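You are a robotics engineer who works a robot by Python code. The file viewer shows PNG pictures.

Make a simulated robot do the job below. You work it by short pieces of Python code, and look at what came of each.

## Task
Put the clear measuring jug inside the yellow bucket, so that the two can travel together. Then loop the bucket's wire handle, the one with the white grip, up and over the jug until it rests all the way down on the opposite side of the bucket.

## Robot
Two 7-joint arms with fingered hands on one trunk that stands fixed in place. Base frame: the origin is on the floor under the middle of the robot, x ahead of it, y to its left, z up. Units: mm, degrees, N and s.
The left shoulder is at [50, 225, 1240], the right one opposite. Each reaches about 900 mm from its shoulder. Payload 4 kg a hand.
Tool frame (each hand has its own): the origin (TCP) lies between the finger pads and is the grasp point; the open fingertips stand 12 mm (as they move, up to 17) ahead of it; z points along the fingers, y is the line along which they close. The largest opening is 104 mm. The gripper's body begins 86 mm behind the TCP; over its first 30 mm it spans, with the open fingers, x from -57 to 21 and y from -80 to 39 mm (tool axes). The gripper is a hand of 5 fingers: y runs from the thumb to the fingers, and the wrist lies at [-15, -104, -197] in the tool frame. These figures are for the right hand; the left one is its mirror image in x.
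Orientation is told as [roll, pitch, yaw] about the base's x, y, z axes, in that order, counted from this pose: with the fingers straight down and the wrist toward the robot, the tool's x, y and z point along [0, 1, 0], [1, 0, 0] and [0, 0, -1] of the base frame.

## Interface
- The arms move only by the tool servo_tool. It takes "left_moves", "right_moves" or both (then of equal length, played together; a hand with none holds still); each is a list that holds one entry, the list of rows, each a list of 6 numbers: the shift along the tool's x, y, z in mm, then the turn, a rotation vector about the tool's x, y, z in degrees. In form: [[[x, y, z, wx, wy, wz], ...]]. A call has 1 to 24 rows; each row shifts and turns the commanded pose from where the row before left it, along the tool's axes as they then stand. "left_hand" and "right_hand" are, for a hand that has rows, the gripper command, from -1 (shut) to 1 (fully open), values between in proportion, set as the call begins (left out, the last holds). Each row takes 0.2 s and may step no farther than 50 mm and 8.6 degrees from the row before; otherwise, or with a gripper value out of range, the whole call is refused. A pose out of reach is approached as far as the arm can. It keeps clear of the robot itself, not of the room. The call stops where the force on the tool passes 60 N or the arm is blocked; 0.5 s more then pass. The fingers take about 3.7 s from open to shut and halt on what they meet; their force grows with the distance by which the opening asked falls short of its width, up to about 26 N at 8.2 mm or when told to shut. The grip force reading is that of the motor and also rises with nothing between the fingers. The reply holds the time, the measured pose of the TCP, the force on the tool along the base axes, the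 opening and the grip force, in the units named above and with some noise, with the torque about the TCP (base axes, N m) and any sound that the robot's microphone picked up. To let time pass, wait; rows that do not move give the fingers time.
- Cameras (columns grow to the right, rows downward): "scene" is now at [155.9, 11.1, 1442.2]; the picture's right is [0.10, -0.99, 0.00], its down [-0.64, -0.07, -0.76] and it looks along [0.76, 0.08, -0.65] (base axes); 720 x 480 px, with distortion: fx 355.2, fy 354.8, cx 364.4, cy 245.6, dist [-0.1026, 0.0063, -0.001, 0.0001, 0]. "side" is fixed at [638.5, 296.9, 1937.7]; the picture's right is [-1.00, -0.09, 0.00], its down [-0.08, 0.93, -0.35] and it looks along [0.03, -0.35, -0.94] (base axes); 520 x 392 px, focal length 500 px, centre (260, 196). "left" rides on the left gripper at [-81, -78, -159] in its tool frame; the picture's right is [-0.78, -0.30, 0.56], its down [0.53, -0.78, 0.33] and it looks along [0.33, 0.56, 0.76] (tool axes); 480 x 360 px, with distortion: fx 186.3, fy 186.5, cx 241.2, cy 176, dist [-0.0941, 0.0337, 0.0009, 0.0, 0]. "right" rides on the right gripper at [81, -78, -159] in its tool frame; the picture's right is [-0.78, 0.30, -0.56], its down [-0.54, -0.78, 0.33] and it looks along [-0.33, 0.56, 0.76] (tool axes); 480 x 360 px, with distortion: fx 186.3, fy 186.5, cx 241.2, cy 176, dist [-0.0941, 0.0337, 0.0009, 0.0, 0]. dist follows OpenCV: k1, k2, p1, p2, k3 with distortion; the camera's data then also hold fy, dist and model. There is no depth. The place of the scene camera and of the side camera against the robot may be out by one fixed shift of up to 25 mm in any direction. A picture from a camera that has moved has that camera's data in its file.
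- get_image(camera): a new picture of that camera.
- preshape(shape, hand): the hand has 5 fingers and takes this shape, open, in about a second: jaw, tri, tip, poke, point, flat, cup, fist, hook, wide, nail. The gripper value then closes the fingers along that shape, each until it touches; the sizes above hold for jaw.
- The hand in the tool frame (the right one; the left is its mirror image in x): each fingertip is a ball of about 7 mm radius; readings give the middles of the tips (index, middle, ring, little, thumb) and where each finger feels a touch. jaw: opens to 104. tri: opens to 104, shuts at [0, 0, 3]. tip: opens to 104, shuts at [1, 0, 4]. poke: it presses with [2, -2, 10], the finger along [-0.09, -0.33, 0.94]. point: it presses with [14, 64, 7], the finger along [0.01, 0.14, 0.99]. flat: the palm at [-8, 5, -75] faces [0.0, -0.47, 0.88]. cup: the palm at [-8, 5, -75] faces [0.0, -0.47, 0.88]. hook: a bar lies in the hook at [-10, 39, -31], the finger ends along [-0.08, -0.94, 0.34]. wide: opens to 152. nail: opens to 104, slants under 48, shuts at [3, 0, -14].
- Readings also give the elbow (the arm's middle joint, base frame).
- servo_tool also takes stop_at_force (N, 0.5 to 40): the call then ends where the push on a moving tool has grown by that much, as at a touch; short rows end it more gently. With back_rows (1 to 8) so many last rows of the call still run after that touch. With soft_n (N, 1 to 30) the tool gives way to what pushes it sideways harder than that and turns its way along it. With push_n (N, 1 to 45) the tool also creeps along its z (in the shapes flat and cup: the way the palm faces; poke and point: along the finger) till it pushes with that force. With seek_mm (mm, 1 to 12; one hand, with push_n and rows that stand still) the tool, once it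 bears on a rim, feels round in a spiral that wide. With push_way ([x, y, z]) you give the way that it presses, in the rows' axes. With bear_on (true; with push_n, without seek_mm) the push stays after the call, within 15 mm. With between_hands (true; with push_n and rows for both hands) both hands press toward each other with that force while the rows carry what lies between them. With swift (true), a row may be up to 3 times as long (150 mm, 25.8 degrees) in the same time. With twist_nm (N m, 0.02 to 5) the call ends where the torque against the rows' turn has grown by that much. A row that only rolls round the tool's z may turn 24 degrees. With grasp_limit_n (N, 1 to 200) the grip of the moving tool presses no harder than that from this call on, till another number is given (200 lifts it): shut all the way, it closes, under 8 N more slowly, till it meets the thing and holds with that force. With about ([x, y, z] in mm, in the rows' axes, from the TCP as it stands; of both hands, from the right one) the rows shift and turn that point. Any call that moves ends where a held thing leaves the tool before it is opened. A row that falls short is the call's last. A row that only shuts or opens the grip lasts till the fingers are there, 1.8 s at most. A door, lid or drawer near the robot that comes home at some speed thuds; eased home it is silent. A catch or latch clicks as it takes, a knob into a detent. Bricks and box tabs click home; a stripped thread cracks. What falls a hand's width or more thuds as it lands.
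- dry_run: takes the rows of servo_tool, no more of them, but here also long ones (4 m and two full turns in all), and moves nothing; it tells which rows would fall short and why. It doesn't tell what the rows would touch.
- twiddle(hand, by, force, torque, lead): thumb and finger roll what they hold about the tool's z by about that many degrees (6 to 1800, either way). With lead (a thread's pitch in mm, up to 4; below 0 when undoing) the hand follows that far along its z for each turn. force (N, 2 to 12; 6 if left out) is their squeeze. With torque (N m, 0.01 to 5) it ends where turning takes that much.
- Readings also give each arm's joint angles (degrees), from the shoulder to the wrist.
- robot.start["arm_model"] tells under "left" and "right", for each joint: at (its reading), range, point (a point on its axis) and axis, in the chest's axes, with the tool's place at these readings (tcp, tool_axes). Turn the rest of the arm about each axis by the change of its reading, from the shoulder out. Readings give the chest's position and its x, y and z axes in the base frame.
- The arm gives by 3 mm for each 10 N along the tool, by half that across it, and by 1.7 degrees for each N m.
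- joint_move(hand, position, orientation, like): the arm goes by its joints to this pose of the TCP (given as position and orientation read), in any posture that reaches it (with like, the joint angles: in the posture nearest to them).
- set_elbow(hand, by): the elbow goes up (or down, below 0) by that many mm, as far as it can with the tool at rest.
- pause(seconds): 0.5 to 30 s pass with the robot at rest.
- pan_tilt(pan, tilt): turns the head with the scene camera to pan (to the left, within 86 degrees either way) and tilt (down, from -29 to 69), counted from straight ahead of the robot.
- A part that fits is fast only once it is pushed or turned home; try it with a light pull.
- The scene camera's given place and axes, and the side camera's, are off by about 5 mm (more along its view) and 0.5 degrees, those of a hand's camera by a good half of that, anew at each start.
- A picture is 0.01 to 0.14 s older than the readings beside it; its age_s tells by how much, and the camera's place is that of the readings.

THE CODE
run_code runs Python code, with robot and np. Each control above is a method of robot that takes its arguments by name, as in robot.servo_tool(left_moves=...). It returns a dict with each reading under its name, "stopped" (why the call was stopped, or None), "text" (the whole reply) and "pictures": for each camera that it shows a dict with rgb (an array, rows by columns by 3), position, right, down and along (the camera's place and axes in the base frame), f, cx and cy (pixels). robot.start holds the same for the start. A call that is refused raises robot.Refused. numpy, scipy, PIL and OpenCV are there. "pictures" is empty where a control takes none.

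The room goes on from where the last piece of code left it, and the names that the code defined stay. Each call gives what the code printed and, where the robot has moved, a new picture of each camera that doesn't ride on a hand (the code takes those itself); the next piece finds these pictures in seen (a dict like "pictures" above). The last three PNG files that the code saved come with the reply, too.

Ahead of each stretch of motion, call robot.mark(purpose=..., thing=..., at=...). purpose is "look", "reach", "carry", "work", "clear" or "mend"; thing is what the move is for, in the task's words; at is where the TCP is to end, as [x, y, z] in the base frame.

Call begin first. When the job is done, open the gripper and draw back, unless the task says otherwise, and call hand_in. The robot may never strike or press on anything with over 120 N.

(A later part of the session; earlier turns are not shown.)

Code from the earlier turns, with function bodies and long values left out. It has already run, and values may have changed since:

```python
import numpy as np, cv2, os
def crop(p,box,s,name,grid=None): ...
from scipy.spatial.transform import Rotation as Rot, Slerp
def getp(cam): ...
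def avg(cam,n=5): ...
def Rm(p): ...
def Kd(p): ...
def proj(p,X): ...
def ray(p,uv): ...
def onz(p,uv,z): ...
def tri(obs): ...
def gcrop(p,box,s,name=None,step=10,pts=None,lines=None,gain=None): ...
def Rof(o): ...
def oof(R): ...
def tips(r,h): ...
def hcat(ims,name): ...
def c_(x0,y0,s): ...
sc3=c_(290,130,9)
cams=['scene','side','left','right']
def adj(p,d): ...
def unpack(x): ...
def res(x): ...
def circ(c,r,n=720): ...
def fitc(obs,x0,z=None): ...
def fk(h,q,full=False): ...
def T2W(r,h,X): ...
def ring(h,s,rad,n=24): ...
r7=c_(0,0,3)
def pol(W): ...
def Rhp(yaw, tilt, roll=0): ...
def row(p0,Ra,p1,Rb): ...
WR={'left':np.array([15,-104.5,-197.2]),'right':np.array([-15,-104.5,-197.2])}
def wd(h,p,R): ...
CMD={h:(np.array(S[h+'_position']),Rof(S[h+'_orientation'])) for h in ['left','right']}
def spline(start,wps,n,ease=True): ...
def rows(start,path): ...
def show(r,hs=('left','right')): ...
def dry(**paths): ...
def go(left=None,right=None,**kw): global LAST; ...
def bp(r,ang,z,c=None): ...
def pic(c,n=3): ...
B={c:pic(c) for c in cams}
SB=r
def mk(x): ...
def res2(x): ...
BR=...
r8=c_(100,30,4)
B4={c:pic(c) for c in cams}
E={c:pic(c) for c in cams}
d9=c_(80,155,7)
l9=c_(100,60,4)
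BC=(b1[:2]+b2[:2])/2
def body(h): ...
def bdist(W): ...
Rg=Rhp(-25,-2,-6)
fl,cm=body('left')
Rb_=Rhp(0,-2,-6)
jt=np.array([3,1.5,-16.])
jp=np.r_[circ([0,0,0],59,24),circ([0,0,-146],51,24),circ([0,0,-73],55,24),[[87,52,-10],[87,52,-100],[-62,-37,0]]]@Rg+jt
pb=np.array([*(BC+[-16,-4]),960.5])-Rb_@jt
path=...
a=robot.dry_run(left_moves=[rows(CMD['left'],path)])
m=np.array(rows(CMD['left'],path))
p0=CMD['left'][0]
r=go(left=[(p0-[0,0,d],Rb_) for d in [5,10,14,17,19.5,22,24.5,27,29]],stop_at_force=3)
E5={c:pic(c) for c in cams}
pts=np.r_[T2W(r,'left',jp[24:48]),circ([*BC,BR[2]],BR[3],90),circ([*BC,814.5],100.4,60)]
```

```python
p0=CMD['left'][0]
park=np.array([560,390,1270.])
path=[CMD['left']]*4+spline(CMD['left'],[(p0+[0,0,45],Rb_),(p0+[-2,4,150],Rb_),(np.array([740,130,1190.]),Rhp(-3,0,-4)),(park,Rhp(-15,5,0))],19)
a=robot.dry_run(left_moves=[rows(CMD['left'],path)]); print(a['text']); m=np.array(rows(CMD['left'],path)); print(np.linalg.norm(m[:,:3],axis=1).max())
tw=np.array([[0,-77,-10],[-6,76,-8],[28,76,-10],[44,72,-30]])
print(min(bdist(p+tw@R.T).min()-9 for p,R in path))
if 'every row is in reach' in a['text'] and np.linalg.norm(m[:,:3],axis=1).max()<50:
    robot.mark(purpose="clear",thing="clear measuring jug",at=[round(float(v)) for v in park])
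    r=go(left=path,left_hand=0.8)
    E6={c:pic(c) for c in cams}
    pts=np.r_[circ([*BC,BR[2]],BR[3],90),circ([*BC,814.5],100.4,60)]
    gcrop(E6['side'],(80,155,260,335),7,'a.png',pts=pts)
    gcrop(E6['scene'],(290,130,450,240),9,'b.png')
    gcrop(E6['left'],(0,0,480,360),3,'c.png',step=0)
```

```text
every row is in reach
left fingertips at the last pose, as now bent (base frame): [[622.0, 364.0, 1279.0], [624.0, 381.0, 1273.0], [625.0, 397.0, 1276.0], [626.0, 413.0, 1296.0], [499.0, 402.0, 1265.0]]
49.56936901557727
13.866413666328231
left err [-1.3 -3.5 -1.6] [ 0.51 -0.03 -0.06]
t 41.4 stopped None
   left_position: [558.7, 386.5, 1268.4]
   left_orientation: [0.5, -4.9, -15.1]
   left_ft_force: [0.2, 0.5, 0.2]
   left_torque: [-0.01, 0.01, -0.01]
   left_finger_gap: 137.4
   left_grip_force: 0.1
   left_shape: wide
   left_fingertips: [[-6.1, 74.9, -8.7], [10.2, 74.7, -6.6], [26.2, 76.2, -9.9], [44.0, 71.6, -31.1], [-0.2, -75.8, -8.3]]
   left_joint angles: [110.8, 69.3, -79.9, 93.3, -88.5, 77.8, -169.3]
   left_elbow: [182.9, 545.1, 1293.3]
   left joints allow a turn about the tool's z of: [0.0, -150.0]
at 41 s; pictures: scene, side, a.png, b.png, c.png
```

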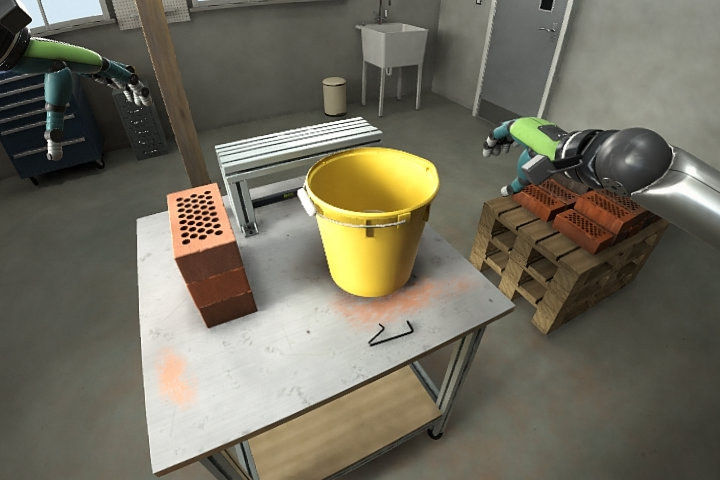

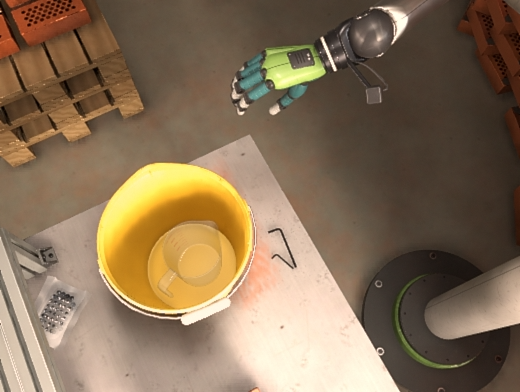

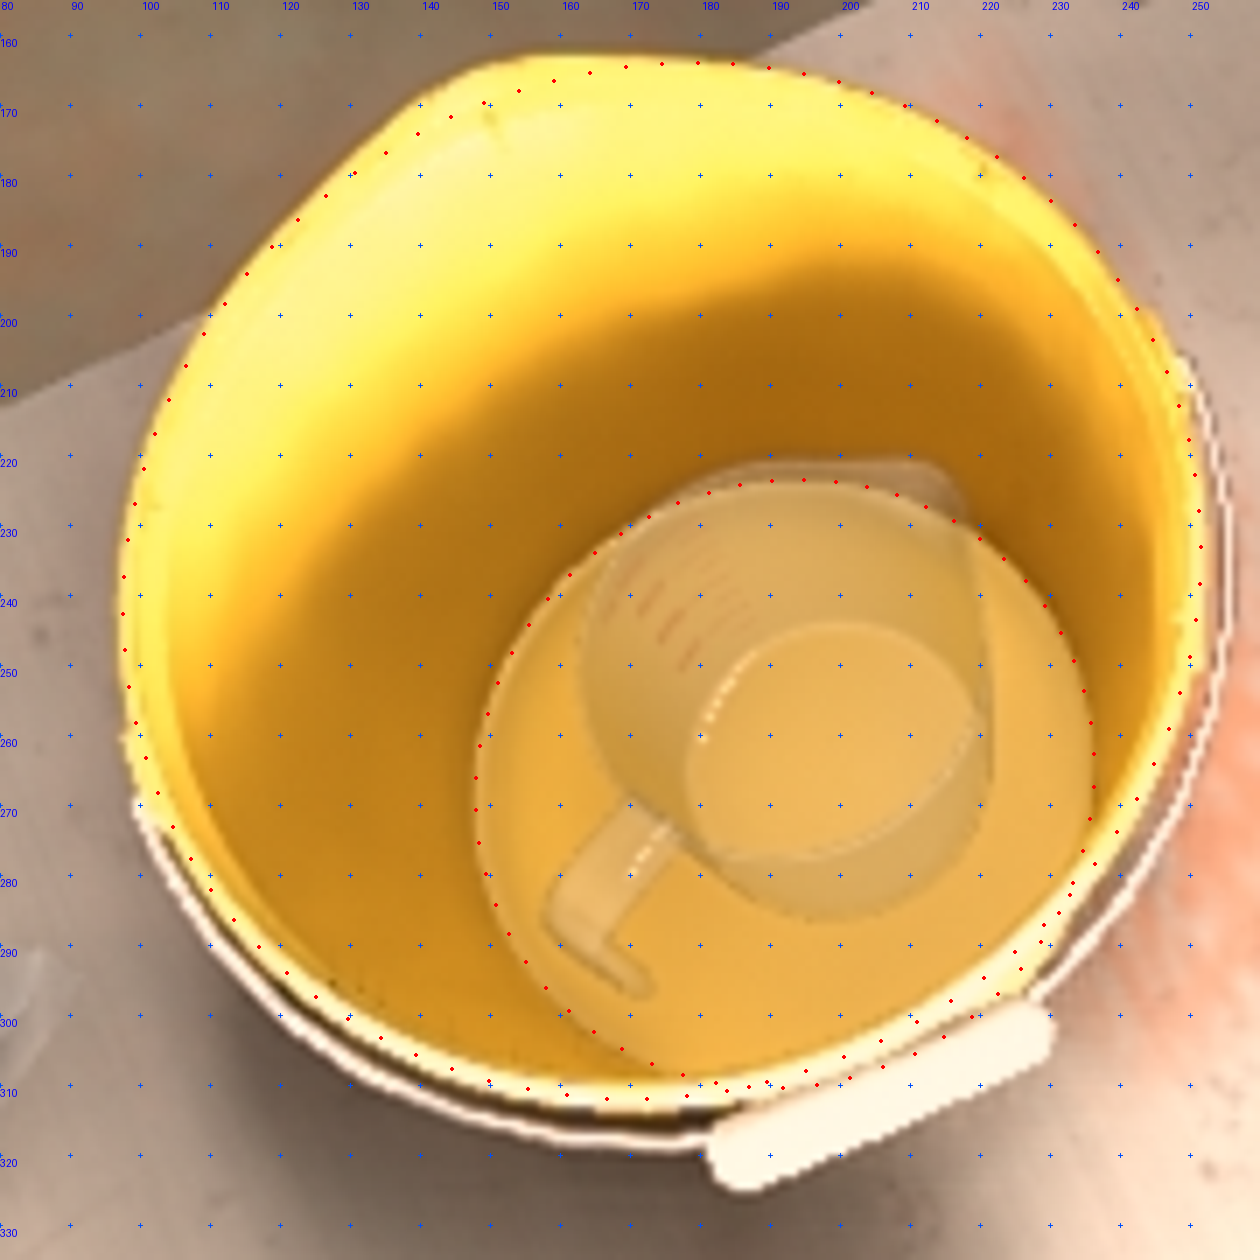

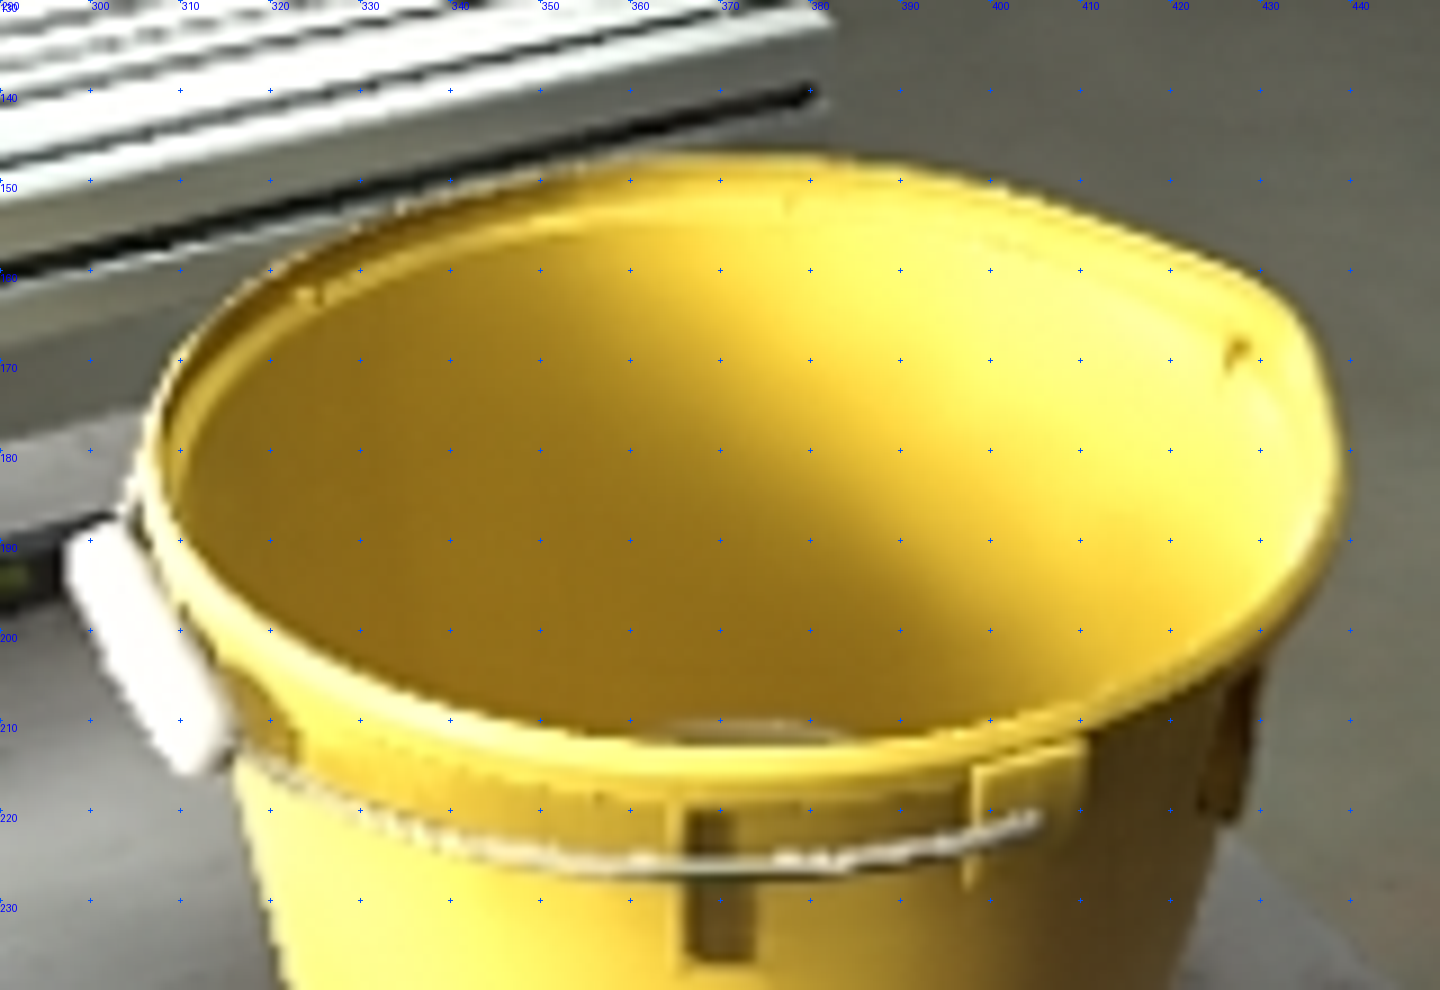

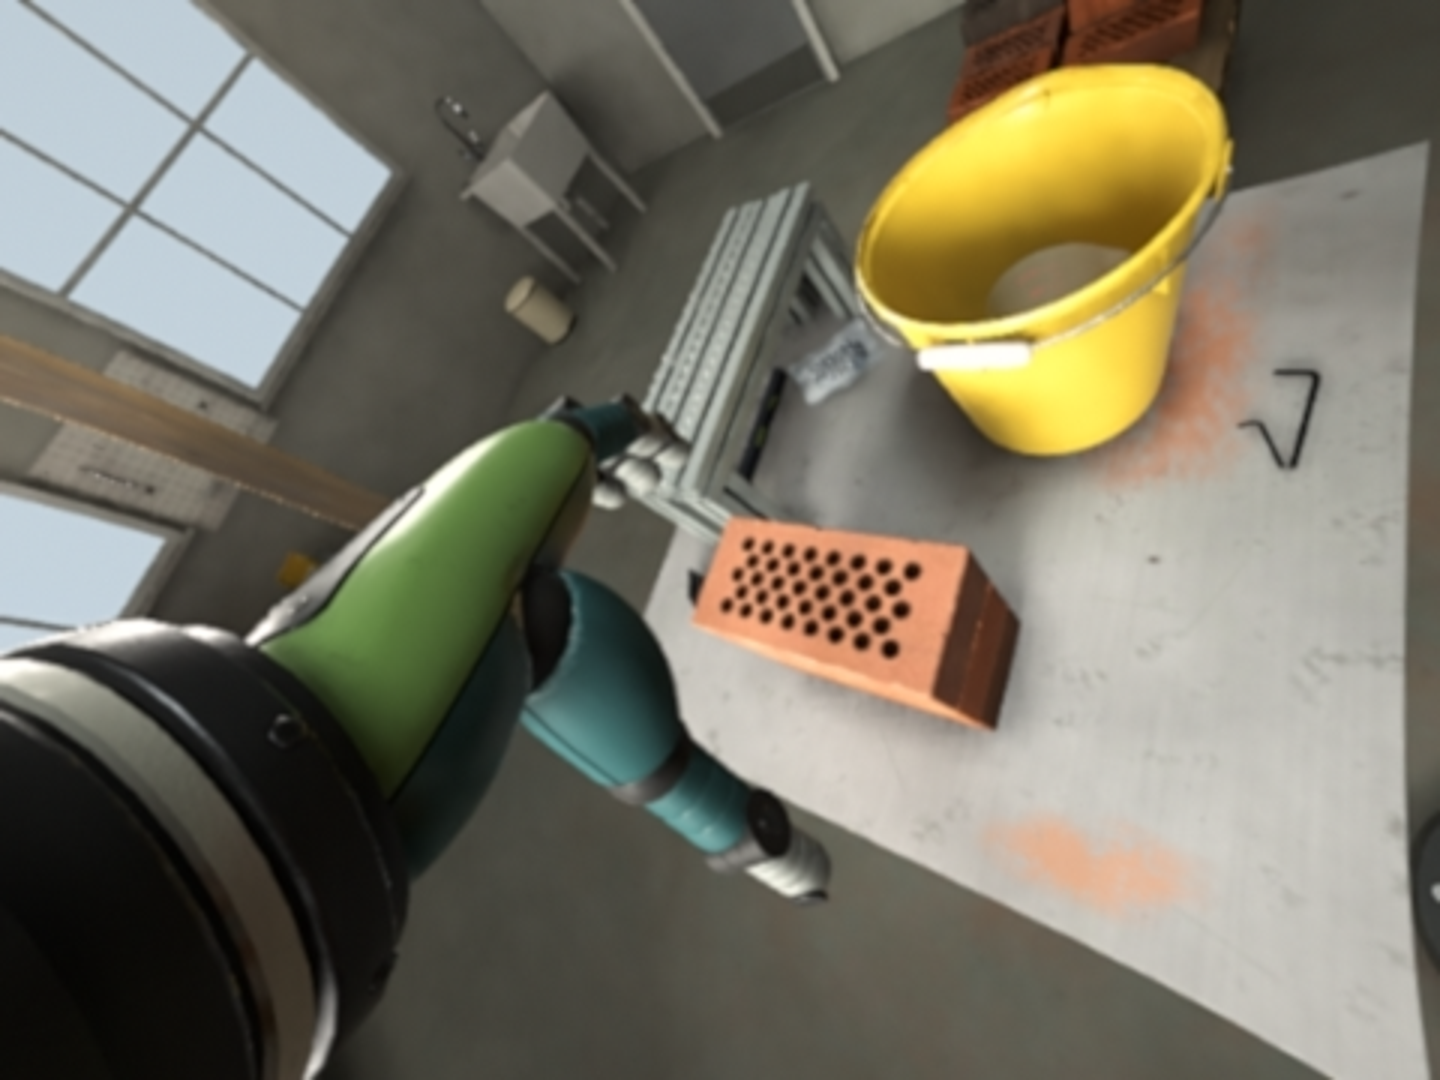

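```python
l0=c_(0,0,3)
for n,o in {'gN':[(E6['side'],d9(1043,1027)),(E6['scene'],sc3(200,745)),(E6['left'],l0(1030,354)),(E['left'],l9(920,351))],
 'gF':[(E6['side'],d9(718,1163)),(E6['scene'],sc3(94,548)),(E6['left'],l0(921,360)),(E['left'],l9(812,304))],
 'piv':[(E6['side'],d9(1181,360)),(E6['scene'],sc3(1035,817)),(E5['right'],(321/3,60+381/3))],
 'spout':[(E6['side'],d9(475,70)),(E6['scene'],sc3(1300,315)),(E5['right'],(622/3,60+335/3))]}.items():
    X_,e=tri(o); print(n,X_,pol(X_),e)
lb=c_(280,20,6); sB=c_(290,110,4)
for n,o in {'MCP52':[(B['right'],r7(755,728)),(B['left'],lb(728,568)),(B['scene'],sB(436,440))],'IP52':[(B['right'],r7(690,725)),(B['left'],lb(707,602)),(B['scene'],sB(424,478))],
 'iPIP52':[(B['right'],r7(783,470)),(B['left'],lb(518,475))],'iDIP52':[(B['right'],r7(745,512)),(B['left'],lb(518,510))]}.items():
    X_,e=tri(o); print(n,(X_-SB['right_position'])@Rof(SB['right_orientation']),e)
Rr=robot.get_image(camera='right')
SR={'right_position':[681.3,-170.2,1167.4],'right_orientation':[0,-32.2,22.2]}
hcat([gcrop(E6['side'],(225,35,335,125),7),gcrop(E6['scene'],(475,110,565,200),7)],'a.png')
gcrop(E6['right'],(200,125,330,275),7,'b.png')
```

```text
gN [ 702.41  149.64 1045.75] [[ 152.21  135.84 1045.75]] [array([-0. , -0.8]), array([ 0.1, -0.2]), array([-0.8, -0. ]), array([0.2, 0.8])]
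gF [ 778.92  192.4  1043.83] [[ 152.35  102.39 1043.83]] [array([-0. ,  0.4]), array([-0.3,  0.4]), array([-0.2, -0.4]), array([ 0.3, -0.1])]
piv [ 686.33  -28.03 1051.4 ] [[ 144.3   209.76 1051.4 ]] [array([-0.4, -0.4]), array([ 0.1, -0.1]), array([-1.1,  0. ])]
spout [ 883.01  -87.63 1069.58] [[ 149.4   298.55 1069.58]] [array([ 0.3, -0.9]), array([-1.2, -1.2]), array([-0.4,  1.4])]
MCP52 [ -2.19 -36.25 -35.16] [array([-0.6, -0.8]), array([ 0.6, -0.5]), array([-0.3,  0.3])]
IP52 [  0.55 -38.68  -8.81] [array([0.5, 3.2]), array([-0.8, -0.1]), array([-0.5, -0.4])]
iPIP52 [ 14.7   43.84 -36.51] [array([-0.6, -0.2]), array([ 0.2, -0.2])]
iDIP52 [ 13.38  37.24 -14.39] [array([-1.6, -0.5]), array([ 0.6, -0.6])]
at 41 s; pictures: a.png, b.png
```

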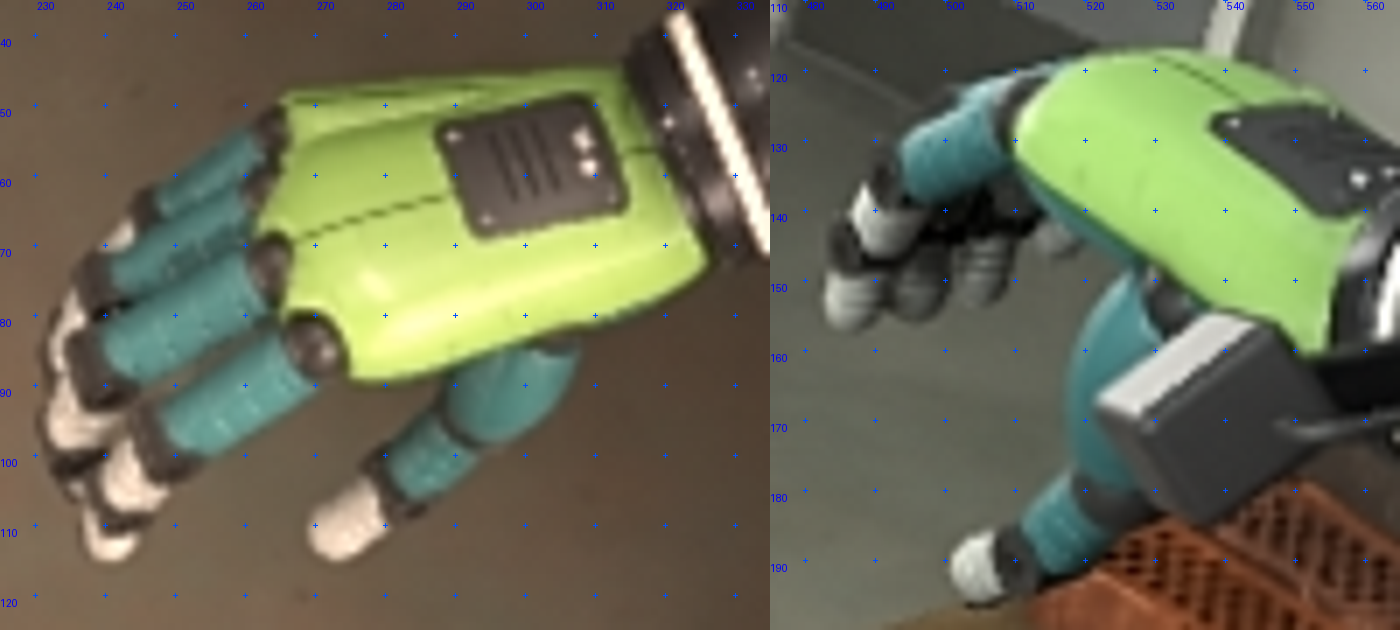

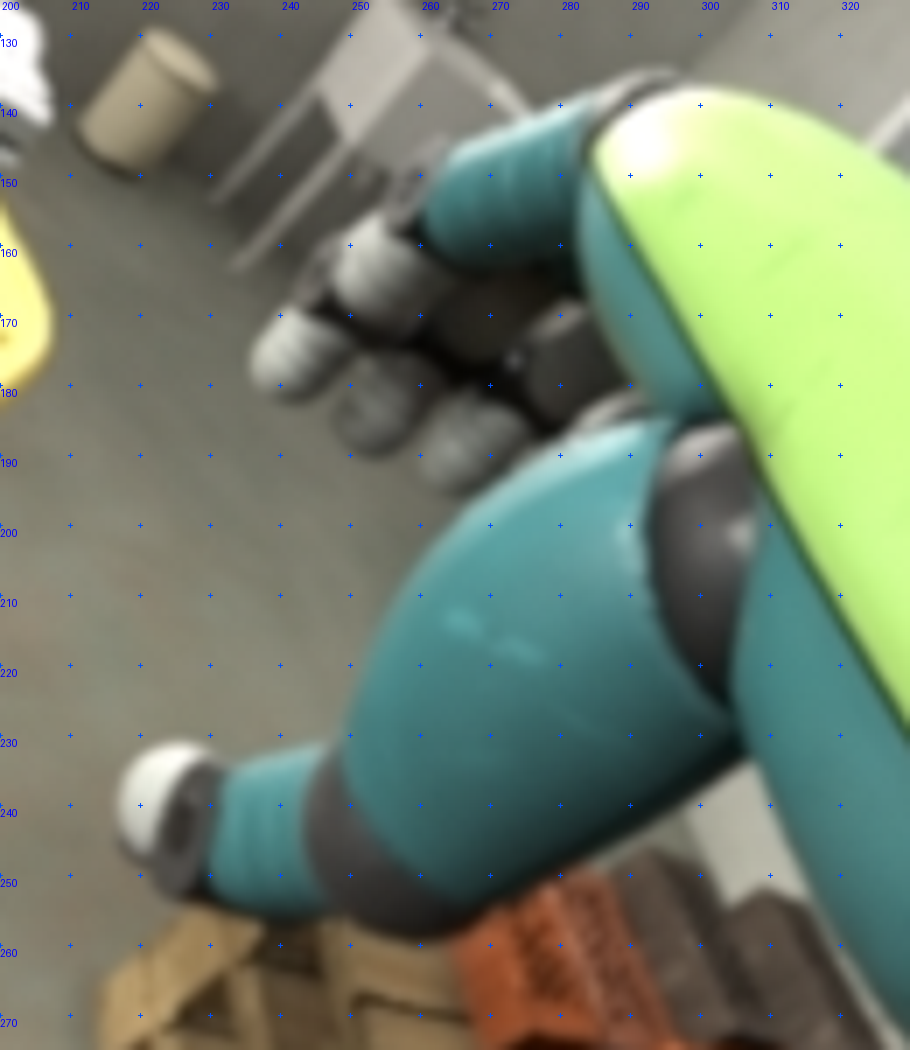

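```python
dA=c_(225,35,7); sA=c_(475-110,110,7); rA=c_(200,125,7)
J={'tCMC':[(540,335),(1175,305),(720,570)],'tMCP':[(458,428),(1105,490),(400,830)],'tIP':[(390,490),(1025,555),(215,835)],'ttip':[(338,530),(985,568),(175,800)],
'iMCP':[(318,350),(1025,115),(640,150)],'iPIP':[(165,445),(897,185),(430,230)],'iDIP':[(110,505),(858,255),(330,310)],'itip':[(110,535),(853,302),(295,360)],'mDIP':[(80,452),(925,232),(440,345)]}
for n,(a,b,c) in J.items():
    X_,e=tri([(E6['side'],dA(*a)),(E6['scene'],sA(*b)),(E6['right'],rA(*c))]); print(n,(X_-SR['right_position'])@Rof(SR['right_orientation']),e)
def onx(p,uv,st,x):
    R=Rof(st['right_orientation']); o=(p['position']-st['right_position'])@R; v=ray(p,uv)[0]@R; return o+v*(x-o[0])/v[0]
for n,uv,x in [('mMCP',(272,265),-9),('mPIP',(100,365),-10),('rPIP',(100,280),-27)]: print(n,onx(E6['side'],dA(*uv),SR,x))
S3={'right_position':[696.6,15.7,1022.8],'right_orientation':[-0.1,-19.7,12.9]}; S4={'right_position':[687.3,15.5,1021.3],'right_orientation':[-0.1,-20.1,23.7]}
for n,a,b in [('MCP',(630,822),(770,680)),('IP',(535,778),(722,688)),('tip',(522,768),(688,692))]:
    X_,e=tri([(B4['right'],r8(*a)),(B4['left'],lb(*b))]); print(n,(X_-S4['right_position'])@Rof(S4['right_orientation']),e)
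```

```text
tCMC [ 10.01 -26.96 -94.18] [array([ 0.2, -1. ]), array([-0. ,  0.4]), array([-2.5, -1.5])]
tMCP [ -0.49 -41.31 -45.06] [array([ 0. , -1.2]), array([ 0.3, -0.4]), array([-3.7, -0.3])]
tIP [  0.   -41.   -13.96] [array([-0. ,  0.4]), array([ 0.3, -0.2]), array([0.2, 0.2])]
ttip [ -0.63 -35.62   2.71] [array([-0.1, -0.5]), array([-0.4, -0.4]), array([-0.8,  0.8])]
iMCP [ 10.82  28.96 -78.4 ] [array([-0. , -0.1]), array([-0.1,  0.3]), array([ 0.3, -0.3])]
iPIP [  8.4   43.75 -33.26] [array([-0.2,  0.9]), array([ 1. , -0.2]), array([ 0. , -0.3])]
iDIP [ 5.92 42.58 -6.37] [array([-0. ,  0.5]), array([ 0.3, -0.1]), array([0.3, 0.1])]
itip [ 5.3 36.5  3.6] [array([ 0. , -0.6]), array([-0.2, -0.4]), array([-0.9,  0.4])]
mDIP [-11.72  46.29  -8.18] [array([ 0.1, -1.4]), array([-0.4, -0.4]), array([-1.9,  0.4])]
mMCP [ -9.    37.26 -82.25]
mPIP [-10.    59.54 -39.71]
rPIP [-27.    59.57 -49.47]
MCP [ -1.9  -31.77 -37.95] [array([-4.3, -2.8]), array([ 2.1, -1.2])]
IP [  2.27 -23.53 -12.35] [array([1.5, 0.5]), array([-0.5,  0.5])]
tip [  0.87 -17.28   2.96] [array([-0.3, -0.1]), array([ 0.1, -0.1])]
at 41 s; pictures: none, as the robot has not moved
```

```python
BC=np.array([811.8,44.0]); AX=29.1
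av=np.array([np.cos(np.radians(AX)),np.sin(np.radians(AX)),0]); uv_=np.array([-av[1],av[0],0]); zv=np.array([0,0,1.]); O=np.array([*BC,1051.4]); RG=145.8
def er(al): return np.cos(np.radians(al))*uv_+np.sin(np.radians(al))*zv
def HP(a,rho,al): return O+a*av+rho*er(al)
def hc(W): d=np.atleast_2d(W)-O; return np.c_[d@av,np.hypot(d@uv_,d[:,2]),np.degrees(np.arctan2(d[:,2],d@uv_)),d@uv_,d[:,2]+O[2]]
def RH(eta,gam):
    y=er(eta+90); z=np.cos(np.radians(gam))*av-np.sin(np.radians(gam))*er(eta); return np.c_[np.cross(y,z),y,z]
H57={'t':[(10,-27,-94),(0,-41,-45),(0,-41,-14),(0,-36.5,3)],'i':[(11,29,-78),(8,44,-33),(6,42,-9),(6,36,4)],'m':[(-9,33,-76),(-10,56,-33),(-11,46,-8),(-11,36,4)],'r':[(-27,31,-80),(-27,54,-38),(-27,46,-12),(-27.5,36,0)],'l':[(-44,25,-84),(-44,43,-47),(-43,43,-25),(-43,37,-12)]}
H0_={'t':[(10,-27,-94),(0,-27,-42),(0,-15,-13),(0,-8,3)],'i':[(11,29,-78),(8,22,-32),(6,13,-8),(6,7,4)],'m':[(-9,33,-76),(-10,36,-25),(-11,19,-4),(-11,7,4)],'r':[(-27,31,-80),(-27,35,-30),(-27,20,-9),(-27,8,0)],'l':[(-44,25,-84),(-44,30,-43),(-43,20,-23),(-42,10,-12)]}
def hand(gap):
    P=[];r=[];lab=[]
    for k in H57:
        Jn=np.array(H0_[k])+(np.array(H57[k])-np.array(H0_[k]))*gap/57
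        for i in range(3):
            for t in np.linspace(0,1,8): P.append(Jn[i]+t*(Jn[i+1]-Jn[i])); r.append((12 if i==0 else 8) if k=='t' else (8.5,8,7)[i]); lab.append(k)
    for x in np.linspace(-45,10,6):
        for s in np.linspace(0,1,8): P.append([x,22-70*s,-82-40*s]); r.append(14); lab.append('p')
    return np.array(P),np.array(r),np.array(lab)
def handle(al):
    g=np.array([HP(a,RG,al) for a in np.linspace(-40,40,41)]); b=np.radians(np.r_[np.linspace(-90,-17,50),np.linspace(17,90,20)])
    w=np.array([HP(147.5*np.sin(t),147.5*np.cos(t),al) for t in b]); return np.r_[g,w],np.r_[np.full(len(g),8.5),np.full(len(w),2)]
from scipy.spatial.distance import cdist
flR,cmR=body('right')
def hd(W,r,al):
    Hh,rh=handle(al); return (cdist(W,Hh)-rh).min(1)-r
def sim(path,gaps,al=-2.6,start=None,sub=4,verbose=True):
    prev=start or path[0]; pg=gaps[0]
    for (p,R),g in zip(path,gaps):
        sl=Slerp([0,1],Rot.from_matrix([prev[1],R])); cl=[]
        for t in np.arange(1,sub+1)/sub:
            P,r,lab=hand(pg+(g-pg)*t); W=prev[0]+(p-prev[0])*t+P@sl(t).as_matrix().T
            if hd(W,r,al).min()<0:
                for d in np.arange(.5,12,.5):
                    if hd(W,r,al+d).min()>=0: al+=d;break
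                    if al-d>=-2.6 and hd(W,r,al-d).min()>=0: al-=d;break
            s=-.5 if al<90 else .5
            while -2.6<=al+s<=182.6 and hd(W,r,al+s).min()>=0: al+=s
            cl.append(bdist(W)-r)
        c=np.min(cl,0); h=hd(W,r,al)
        if verbose: print(p.round(),'gap',round(g),'alpha %.1f'%al,'touch',lab[h.argmin()],'%.1f'%h.min(),'t/f %.1f %.1f'%(h[lab=='t'].min(),h[lab!='t'].min()),'| bucket thumb %.1f other %.1f %s fl %.0f cam %.0f'%(c[lab=='t'].min(),c[lab!='t'].min(),lab[lab!='t'][c[lab!='t'].argmin()],bdist(p+flR@R.T).min(),bdist(p+cmR@R.T).min()),'reach %.0f'%wd('right',p,R))
        prev=(p,R);pg=g
    return al
GAM=40
def bythumb(a,rho,al,eta,gap,gam=GAM):
    R=RH(eta,gam); return (HP(a,rho,al)-R@[0,-8-gap/2,3],R)
def bygrip(a,al,eta,zc=-18,gam=GAM,yc=0):
    R=RH(eta,gam); return (HP(a,RG,al)-R@[0,yc,zc],R)
G0=57
w0=bythumb(-25,155,-12,15,G0)
lift=[bythumb(-25,155,al,15+(al+12)*.5,G0) for al in [-9,-4,2,8,14]]
nest=[bythumb(-22,150,20,32,50),bythumb(-14,143,27,37,44),bythumb(-6,138,35,43,38)]
al=sim([w0]+lift+nest,[G0]*6+[50,44,38])
sw=[bygrip(-15,a,50+(a-52)*68/96) for a in np.linspace(52,148,13)]
al=sim(sw,[32,26,20]+[16]*10,al,start=nest[-1])
out=[(sw[-1][0]-uv_*d,sw[-1][1]) for d in range(5,60,5)]
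al=sim(out,[16]*11,al,start=sw[-1])
pre=(w0[0]-45*w0[1][:,2],w0[1])
dry(right=[(np.array([615,-20,1130.]),Rhp(10,55,-10)),pre,w0,lift[-1],nest[-1]]+sw+[out[-1]])
print(oof(w0[1]),oof(sw[-1][1]))
```

```text
[ 718.  157. 1055.] gap 57 alpha -2.6 touch t 9.8 t/f 9.8 30.8 | bucket thumb 5.6 other 8.3 l fl 112 cam 190 reach 676
[ 718.  157. 1063.] gap 57 alpha -2.6 touch t 2.7 t/f 2.7 38.3 | bucket thumb 5.7 other 9.8 l fl 113 cam 189 reach 673
[ 718.  157. 1076.] gap 57 alpha 1.4 touch t 0.4 t/f 0.4 40.8 | bucket thumb 5.8 other 17.1 l fl 112 cam 188 reach 667
[ 718.  156. 1091.] gap 57 alpha 7.4 touch t 0.4 t/f 0.4 40.9 | bucket thumb 4.0 other 28.8 l fl 111 cam 187 reach 659
[ 720.  153. 1107.] gap 57 alpha 13.4 touch t 0.4 t/f 0.4 41.1 | bucket thumb 2.1 other 42.7 l fl 108 cam 187 reach 652
[ 722.  149. 1122.] gap 57 alpha 19.4 touch t 0.4 t/f 0.4 41.4 | bucket thumb 4.3 other 56.7 l fl 107 cam 188 reach 646
[ 730.  141. 1132.] gap 50 alpha 26.4 touch t 0.5 t/f 0.5 33.3 | bucket thumb 13.9 other 68.9 l fl 103 cam 185 reach 642
[ 744.  133. 1141.] gap 44 alpha 33.9 touch t 1.1 t/f 1.1 27.0 | bucket thumb 25.6 other 76.0 p fl 96 cam 181 reach 643
[ 758.  124. 1152.] gap 38 alpha 41.4 touch t 1.1 t/f 1.1 23.0 | bucket thumb 41.3 other 77.8 p fl 95 cam 182 reach 644
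[ 771.  115. 1157.] gap 32 alpha 47.4 touch t 0.7 t/f 0.7 20.7 | bucket thumb 60.1 other 82.2 p fl 97 cam 187 reach 645
[ 778.  101. 1168.] gap 26 alpha 56.4 touch t 0.6 t/f 0.6 15.5 | bucket thumb 74.5 other 88.6 p fl 107 cam 197 reach 641
[ 787.   86. 1176.] gap 20 alpha 65.4 touch t 0.5 t/f 0.5 10.3 | bucket thumb 94.8 other 99.9 p fl 118 cam 209 reach 638
[ 796.   70. 1182.] gap 16 alpha 73.9 touch t 0.0 t/f 0.0 7.4 | bucket thumb 112.4 other 110.5 p fl 128 cam 221 reach 636
[ 805.   54. 1185.] gap 16 alpha 81.9 touch t 0.2 t/f 0.2 7.4 | bucket thumb 128.5 other 120.0 p fl 138 cam 233 reach 635
[ 814.   37. 1186.] gap 16 alpha 89.9 touch t 0.3 t/f 0.3 7.5 | bucket thumb 142.4 other 119.5 l fl 146 cam 244 reach 636
[ 824.   20. 1183.] gap 16 alpha 100.9 touch i 0.2 t/f 5.7 0.2 | bucket thumb 153.2 other 108.2 l fl 151 cam 254 reach 638
[ 833.    4. 1178.] gap 16 alpha 108.9 touch i 0.2 t/f 5.7 0.2 | bucket thumb 141.6 other 94.6 l fl 153 cam 260 reach 641
[ 841.  -11. 1171.] gap 16 alpha 116.9 touch i 0.2 t/f 5.6 0.2 | bucket thumb 125.2 other 79.3 l fl 152 cam 262 reach 646
[ 849.  -26. 1161.] gap 16 alpha 124.9 touch i 0.1 t/f 5.5 0.1 | bucket thumb 108.2 other 62.9 l fl 146 cam 257 reach 651
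[ 857.  -39. 1149.] gap 16 alpha 132.9 touch i 0.1 t/f 5.4 0.1 | bucket thumb 90.5 other 45.6 l fl 138 cam 247 reach 657
[ 863.  -50. 1134.] gap 16 alpha 140.9 touch i 0.1 t/f 5.4 0.1 | bucket thumb 72.5 other 27.8 l fl 128 cam 234 reach 664
[ 868.  -60. 1118.] gap 16 alpha 148.9 touch i 0.1 t/f 5.3 0.1 | bucket thumb 54.1 other 9.9 l fl 116 cam 218 reach 671
[ 871.  -64. 1118.] gap 16 alpha 149.9 touch i 0.6 t/f 1.5 0.6 | bucket thumb 51.6 other 9.7 l fl 116 cam 218 reach 672
[ 873.  -69. 1118.] gap 16 alpha 150.9 touch t -2.1 t/f -2.1 2.2 | bucket thumb 49.4 other 9.0 l fl 117 cam 219 reach 674
[ 876.  -73. 1118.] gap 16 alpha 154.4 touch t 0.1 t/f 0.1 0.6 | bucket thumb 47.5 other 8.9 l fl 117 cam 219 reach 676
[ 878.  -77. 1118.] gap 16 alpha 155.9 touch t 0.1 t/f 0.1 0.8 | bucket thumb 46.0 other 9.2 l fl 118 cam 219 reach 677
[ 880.  -82. 1118.] gap 16 alpha 158.9 touch m 0.1 t/f 5.3 0.1 | bucket thumb 44.8 other 10.6 l fl 119 cam 220 reach 679
[ 883.  -86. 1118.] gap 16 alpha 160.9 touch r 0.6 t/f 9.1 0.6 | bucket thumb 44.1 other 12.7 l fl 119 cam 220 reach 681
[ 885.  -90. 1118.] gap 16 alpha 182.4 touch l 29.1 t/f 62.8 29.1 | bucket thumb 43.8 other 15.5 l fl 120 cam 221 reach 683
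[ 888.  -95. 1118.] gap 16 alpha 182.4 touch l 30.7 t/f 62.5 30.7 | bucket thumb 43.8 other 18.8 l fl 121 cam 221 reach 685
[ 890.  -99. 1118.] gap 16 alpha 182.4 touch l 32.7 t/f 62.5 32.7 | bucket thumb 44.0 other 22.5 l fl 122 cam 222 reach 687
[ 893. -104. 1118.] gap 16 alpha 182.4 touch l 35.1 t/f 62.8 35.1 | bucket thumb 44.6 other 26.4 l fl 123 cam 223 reach 688
[ 895. -108. 1118.] gap 16 alpha 182.4 touch l 37.9 t/f 63.5 37.9 | bucket thumb 45.6 other 30.6 l fl 125 cam 224 reach 690
right max step 205.0 39.6 wrist dist max 690.4
right hand would fall short: row 2, 3, 4, 19 (row 2: the arm would meet the robot's body; short by 7.0 mm and 1.0 degrees; no clear posture reaches the last pose from here)
right fingertips at the last pose, as now bent (base frame): [[919.0, -134.0, 1107.0], [906.0, -134.0, 1095.0], [893.0, -136.0, 1086.0], [875.0, -146.0, 1081.0], [882.0, -78.0, 1137.0]]
[ 50.  -75.  -60.9] [ 50.   28.  -60.9]
at 41 s; pictures: scene, side
```

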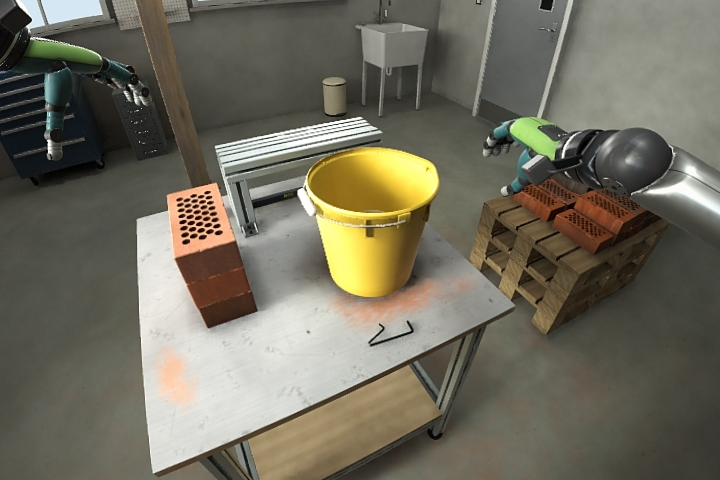

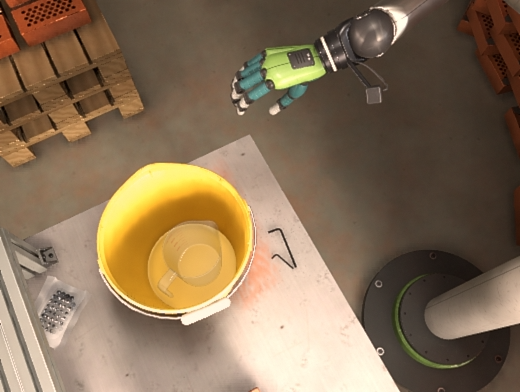

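```python
for gam in [24,28,32,36]:
  for eta in [15,25,35]:
    w0=bythumb(-28,154,-12,eta,57,gam); pre=(w0[0]-40*av+8*uv_+[0,0,4],w0[1])
    a=robot.dry_run(right_moves=[rows(CMD['right'],[(np.array([615,-20,1130.]),Rhp(10,55,10)),pre,w0,bythumb(-28,154,14,eta+8,57,gam)])])
    P,r_,lab=hand(57); W=w0[0]+P@w0[1].T; c=bdist(W)-r_
    print(gam,eta,'wrist',(w0[0]+w0[1]@WR['right']).round(),round(wd('right',*w0)),{k:round(c[lab==k].min(),1) for k in 'timrlp'},a['text'].split('\n')[0][:150])
```

```text
24 15 wrist [509. 143. 971.] 646 {'t': np.float64(5.2), 'i': np.float64(11.2), 'm': np.float64(11.3), 'r': np.float64(15.2), 'l': np.float64(9.9), 'p': np.float64(19.9)} every row is in reach
24 25 wrist [505. 149. 986.] 641 {'t': np.float64(5.2), 'i': np.float64(11.1), 'm': np.float64(15.1), 'r': np.float64(12.7), 'l': np.float64(0.6), 'p': np.float64(12.7)} every row is in reach
24 35 wrist [ 503.  153. 1003.] 636 {'t': np.float64(5.2), 'i': np.float64(14.9), 'm': np.float64(13.6), 'r': np.float64(3.9), 'l': np.float64(-9.6), 'p': np.float64(7.0)} every row is in reach
28 15 wrist [507. 156. 975.] 652 {'t': np.float64(5.2), 'i': np.float64(11.2), 'm': np.float64(11.2), 'r': np.float64(14.1), 'l': np.float64(10.4), 'p': np.float64(25.0)} every row is in reach
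28 25 wrist [504. 162. 992.] 646 {'t': np.float64(5.2), 'i': np.float64(11.2), 'm': np.float64(14.8), 'r': np.float64(15.5), 'l': np.float64(3.3), 'p': np.float64(17.5)} every row is in reach
28 35 wrist [ 502.  164. 1010.] 640 {'t': np.float64(5.2), 'i': np.float64(15.0), 'm': np.float64(16.0), 'r': np.float64(6.8), 'l': np.float64(-6.1), 'p': np.float64(10.8)} every row is in reach
32 15 wrist [506. 170. 978.] 658 {'t': np.float64(5.2), 'i': np.float64(11.1), 'm': np.float64(11.0), 'r': np.float64(13.1), 'l': np.float64(10.6), 'p': np.float64(29.9)} every row is in reach
32 25 wrist [504. 175. 997.] 651 {'t': np.float64(5.2), 'i': np.float64(11.3), 'm': np.float64(14.5), 'r': np.float64(16.8), 'l': np.float64(5.2), 'p': np.float64(22.2)} every row is in reach
32 35 wrist [ 503.  176. 1017.] 645 {'t': np.float64(5.2), 'i': np.float64(15.2), 'm': np.float64(18.3), 'r': np.float64(9.8), 'l': np.float64(-3.2), 'p': np.float64(14.8)} every row is in reach
36 15 wrist [507. 183. 981.] 665 {'t': np.float64(5.2), 'i': np.float64(11.1), 'm': np.float64(10.8), 'r': np.float64(12.1), 'l': np.float64(9.3), 'p': np.float64(34.7)} right hand would fall short: row 3 (row 3: the arm would meet the robot's body; short by 13.0 mm and 0.0 degrees; another posture of the arm reaches t
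36 25 wrist [ 504.  188. 1002.] 658 {'t': np.float64(5.2), 'i': np.float64(11.3), 'm': np.float64(14.1), 'r': np.float64(16.1), 'l': np.float64(6.0), 'p': np.float64(26.7)} right hand would fall short: row 3 (row 3: the arm would meet the robot's body; short by 8.0 mm and 0.0 degrees; another posture of the arm reaches th
36 35 wrist [ 504.  189. 1024.] 651 {'t': np.float64(5.2), 'i': np.float64(15.3), 'm': np.float64(20.1), 'r': np.float64(12.5), 'l': np.float64(0.1), 'p': np.float64(18.9)} every row is in reach
at 41 s; pictures: scene, side
```

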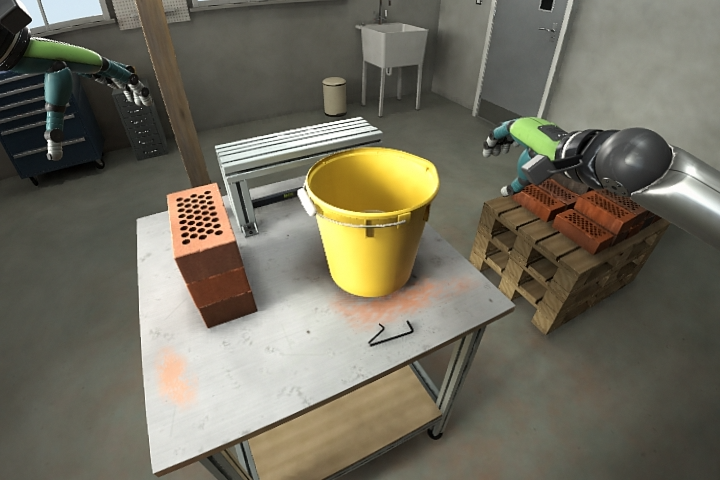

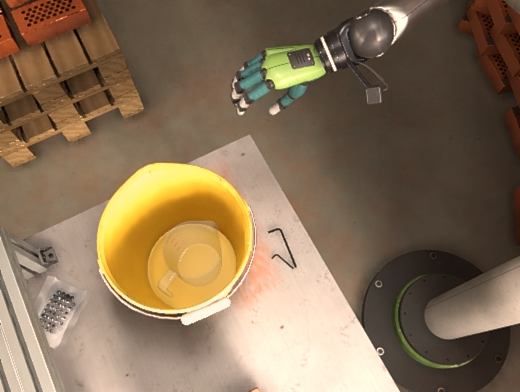

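```python
G0=66
w0=bythumb(-26,154.5,-12,15,G0,28)
pre=(w0[0]-40*av+10*uv_+[0,0,2],w0[1])
sl=Slerp([0,1],Rot.from_matrix([CMD['right'][1],w0[1]]))
app=spline(CMD['right'],[(np.array([628,-30,1138.]),sl(.48).as_matrix()),(np.array([628,85,1088.]),sl(.88).as_matrix()),pre,w0],15)
al=sim(app,[G0]*15)
lift=[bythumb(-26,154.5,a,15+(a+12)*.5,G0,28) for a in [-9,-5,0,5,10,15]]
nest=[bythumb(-22,149,21,33,G0-6,31),bythumb(-15,143,28,38,G0-12,34),bythumb(-8,139,35,43,G0-18,37)]
al=sim(lift+nest,[G0]*6+[60,54,48],al,start=w0)
als=np.linspace(55,148,14)
sw=[bygrip(-17-4*(a-55)/93,a,50+(a-55)*68/93,zc=-18+2*(a-55)/93,gam=np.interp(a,[55,100,148],[39,39,34])) for a in als]
al=sim(sw,[42,36,30,24,18]+[16]*10,al,start=nest[-1])
out=[(sw[-1][0]-uv_*d-av*d*.25,sw[-1][1]) for d in range(5,50,5)]
al=sim(out,[22]+[26]*10,al,start=sw[-1])
dry(right=app)
dry(right=[app[4],app[8],app[11],w0,lift[-1],nest[-1]]+sw+[out[-1]])
```

```text
[ 675. -161. 1164.] gap 66 alpha -2.6 touch t 163.6 t/f 163.6 167.3 | bucket thumb 138.3 other 125.7 i fl 257 cam 274 reach 449
[ 666. -146. 1163.] gap 66 alpha -2.6 touch t 150.5 t/f 150.5 157.7 | bucket thumb 129.9 other 122.0 i fl 251 cam 269 reach 433
[ 656. -125. 1160.] gap 66 alpha -2.6 touch t 133.9 t/f 133.9 145.7 | bucket thumb 119.2 other 117.4 i fl 242 cam 263 reach 414
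[ 644. -100. 1155.] gap 66 alpha -2.6 touch t 115.4 t/f 115.4 133.2 | bucket thumb 106.5 other 112.0 i fl 232 cam 256 reach 397
[ 634.  -70. 1148.] gap 66 alpha -2.6 touch t 97.6 t/f 97.6 122.2 | bucket thumb 92.1 other 105.5 i fl 219 cam 248 reach 388
[ 628.  -38. 1140.] gap 66 alpha -2.6 touch t 80.9 t/f 80.9 114.3 | bucket thumb 75.4 other 97.7 i fl 203 cam 238 reach 393
[ 628.   -3. 1129.] gap 66 alpha -2.6 touch t 62.0 t/f 62.0 104.1 | bucket thumb 56.8 other 86.4 m fl 185 cam 227 reach 415
[ 628.   34. 1113.] gap 66 alpha -2.6 touch t 45.9 t/f 45.9 90.3 | bucket thumb 43.7 other 71.5 m fl 171 cam 221 reach 449
[ 628.   68. 1096.] gap 66 alpha -2.6 touch t 38.6 t/f 38.6 75.7 | bucket thumb 41.2 other 57.7 r fl 166 cam 223 reach 490
[ 631.   97. 1082.] gap 66 alpha -2.6 touch t 39.5 t/f 39.5 63.9 | bucket thumb 42.2 other 46.5 r fl 166 cam 228 reach 529
[ 649.  123. 1070.] gap 66 alpha -2.6 touch t 33.8 t/f 33.8 48.7 | bucket thumb 38.4 other 29.1 r fl 152 cam 223 reach 572
[ 672.  140. 1062.] gap 66 alpha -2.6 touch t 26.5 t/f 26.5 38.5 | bucket thumb 28.5 other 16.4 r fl 135 cam 212 reach 609
[ 691.  148. 1060.] gap 66 alpha -2.6 touch t 14.2 t/f 14.2 37.4 | bucket thumb 19.4 other 12.2 l fl 120 cam 201 reach 629
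[ 707.  153. 1059.] gap 66 alpha -2.6 touch t 10.5 t/f 10.5 39.7 | bucket thumb 11.0 other 12.4 l fl 106 cam 189 reach 643
[ 718.  154. 1059.] gap 66 alpha -2.6 touch t 9.6 t/f 9.6 32.4 | bucket thumb 5.3 other 16.5 l fl 97 cam 181 reach 652
[ 718.  154. 1067.] gap 66 alpha -2.6 touch t 2.4 t/f 2.4 37.0 | bucket thumb 5.4 other 19.3 l fl 98 cam 181 reach 648
[ 718.  154. 1077.] gap 66 alpha 0.4 touch t 0.1 t/f 0.1 39.6 | bucket thumb 5.6 other 26.3 l fl 98 cam 180 reach 643
[ 718.  153. 1090.] gap 66 alpha 5.4 touch t 0.1 t/f 0.1 41.2 | bucket thumb 4.4 other 33.7 p fl 97 cam 179 reach 637
[ 719.  151. 1103.] gap 66 alpha 10.4 touch t 0.1 t/f 0.1 42.8 | bucket thumb 2.1 other 41.3 p fl 95 cam 178 reach 631
[ 721.  148. 1116.] gap 66 alpha 15.4 touch t 0.1 t/f 0.1 44.3 | bucket thumb 1.8 other 48.4 p fl 93 cam 178 reach 626
[ 723.  144. 1128.] gap 66 alpha 20.4 touch t 0.1 t/f 0.1 45.9 | bucket thumb 6.5 other 55.6 p fl 92 cam 179 reach 620
[ 732.  137. 1138.] gap 60 alpha 27.4 touch t 0.3 t/f 0.3 42.3 | bucket thumb 15.7 other 62.2 p fl 90 cam 178 reach 623
[ 745.  128. 1147.] gap 54 alpha 34.9 touch t 1.1 t/f 1.1 37.0 | bucket thumb 27.8 other 67.9 p fl 89 cam 178 reach 628
[ 757.  121. 1156.] gap 48 alpha 41.4 touch t 0.8 t/f 0.8 32.8 | bucket thumb 43.2 other 74.1 p fl 93 cam 181 reach 635
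[ 772.  109. 1162.] gap 42 alpha 48.4 touch t 0.5 t/f 0.5 29.2 | bucket thumb 60.9 other 81.8 p fl 98 cam 187 reach 640
[ 779.   96. 1171.] gap 36 alpha 56.4 touch t 0.1 t/f 0.1 25.7 | bucket thumb 76.4 other 90.0 p fl 107 cam 196 reach 636
[ 786.   82. 1178.] gap 30 alpha 64.9 touch t 0.8 t/f 0.8 19.5 | bucket thumb 94.8 other 100.0 p fl 116 cam 207 reach 633
[ 794.   68. 1183.] gap 24 alpha 72.9 touch t 0.2 t/f 0.2 14.5 | bucket thumb 111.5 other 109.4 p fl 126 cam 218 reach 630
[ 802.   53. 1186.] gap 18 alpha 81.4 touch t 0.6 t/f 0.6 8.3 | bucket thumb 126.3 other 117.7 p fl 135 cam 229 reach 629
[ 810.   38. 1187.] gap 16 alpha 88.9 touch t 0.5 t/f 0.5 6.6 | bucket thumb 139.3 other 119.6 l fl 142 cam 239 reach 629
[ 817.   22. 1185.] gap 16 alpha 98.4 touch i 0.7 t/f 4.6 0.7 | bucket thumb 149.1 other 110.2 l fl 147 cam 248 reach 631
[ 825.    7. 1182.] gap 16 alpha 105.4 touch i 1.0 t/f 4.2 1.0 | bucket thumb 147.7 other 98.6 l fl 149 cam 254 reach 632
[ 833.   -7. 1176.] gap 16 alpha 112.4 touch i 1.2 t/f 3.8 1.2 | bucket thumb 133.6 other 85.4 l fl 148 cam 257 reach 633
[ 840.  -21. 1169.] gap 16 alpha 119.9 touch i 0.1 t/f 4.1 0.1 | bucket thumb 118.9 other 71.1 l fl 144 cam 255 reach 636
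[ 847.  -33. 1159.] gap 16 alpha 126.9 touch i 0.4 t/f 3.7 0.4 | bucket thumb 103.7 other 56.0 l fl 137 cam 248 reach 639
[ 853.  -45. 1148.] gap 16 alpha 133.9 touch i 0.6 t/f 3.3 0.6 | bucket thumb 88.0 other 40.3 l fl 129 cam 238 reach 643
[ 859.  -55. 1135.] gap 16 alpha 140.9 touch i 0.9 t/f 3.0 0.9 | bucket thumb 71.9 other 24.2 l fl 119 cam 226 reach 647
[ 863.  -64. 1121.] gap 16 alpha 147.9 touch i 1.1 t/f 2.6 1.1 | bucket thumb 55.6 other 8.1 l fl 108 cam 213 reach 651
[ 864.  -69. 1121.] gap 22 alpha 150.9 touch i 0.8 t/f 4.9 0.8 | bucket thumb 55.6 other 6.8 l fl 108 cam 213 reach 652
[ 866.  -74. 1121.] gap 26 alpha 154.9 touch m 0.1 t/f 10.6 0.1 | bucket thumb 55.0 other 5.9 l fl 109 cam 213 reach 652
[ 867.  -79. 1121.] gap 26 alpha 156.4 touch m 0.4 t/f 10.3 0.4 | bucket thumb 53.1 other 6.2 l fl 110 cam 214 reach 653
[ 868.  -84. 1121.] gap 26 alpha 159.4 touch m 0.1 t/f 14.6 0.1 | bucket thumb 51.4 other 7.9 l fl 111 cam 215 reach 653
[ 870.  -89. 1121.] gap 26 alpha 161.4 touch r 0.1 t/f 17.4 0.1 | bucket thumb 50.1 other 10.7 l fl 112 cam 215 reach 654
[ 871.  -94. 1121.] gap 26 alpha 182.4 touch l 26.6 t/f 68.8 26.6 | bucket thumb 49.2 other 14.1 l fl 114 cam 216 reach 655
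[ 873.  -99. 1121.] gap 26 alpha 182.4 touch l 28.3 t/f 68.0 28.3 | bucket thumb 48.7 other 18.0 l fl 115 cam 217 reach 655
[ 874. -104. 1121.] gap 26 alpha 182.4 touch l 30.6 t/f 67.5 30.6 | bucket thumb 48.6 other 22.3 l fl 117 cam 218 reach 656
[ 875. -109. 1121.] gap 26 alpha 182.4 touch l 33.3 t/f 67.3 33.3 | bucket thumb 48.7 other 26.7 l fl 118 cam 219 reach 657
right max step 39.6 7.1 wrist dist max 651.5
every row is in reach
right fingertips at the last pose, as now bent (base frame): [[728.0, 151.0, 1097.0], [728.0, 135.0, 1093.0], [724.0, 119.0, 1090.0], [713.0, 102.0, 1090.0], [718.0, 162.0, 1025.0]]
right max step 147.2 27.6 wrist dist max 656.7
every row is in reach
right fingertips at the last pose, as now bent (base frame): [[899.0, -135.0, 1109.0], [887.0, -134.0, 1097.0], [874.0, -135.0, 1087.0], [857.0, -143.0, 1080.0], [863.0, -79.0, 1139.0]]
at 41 s; pictures: scene, side
```

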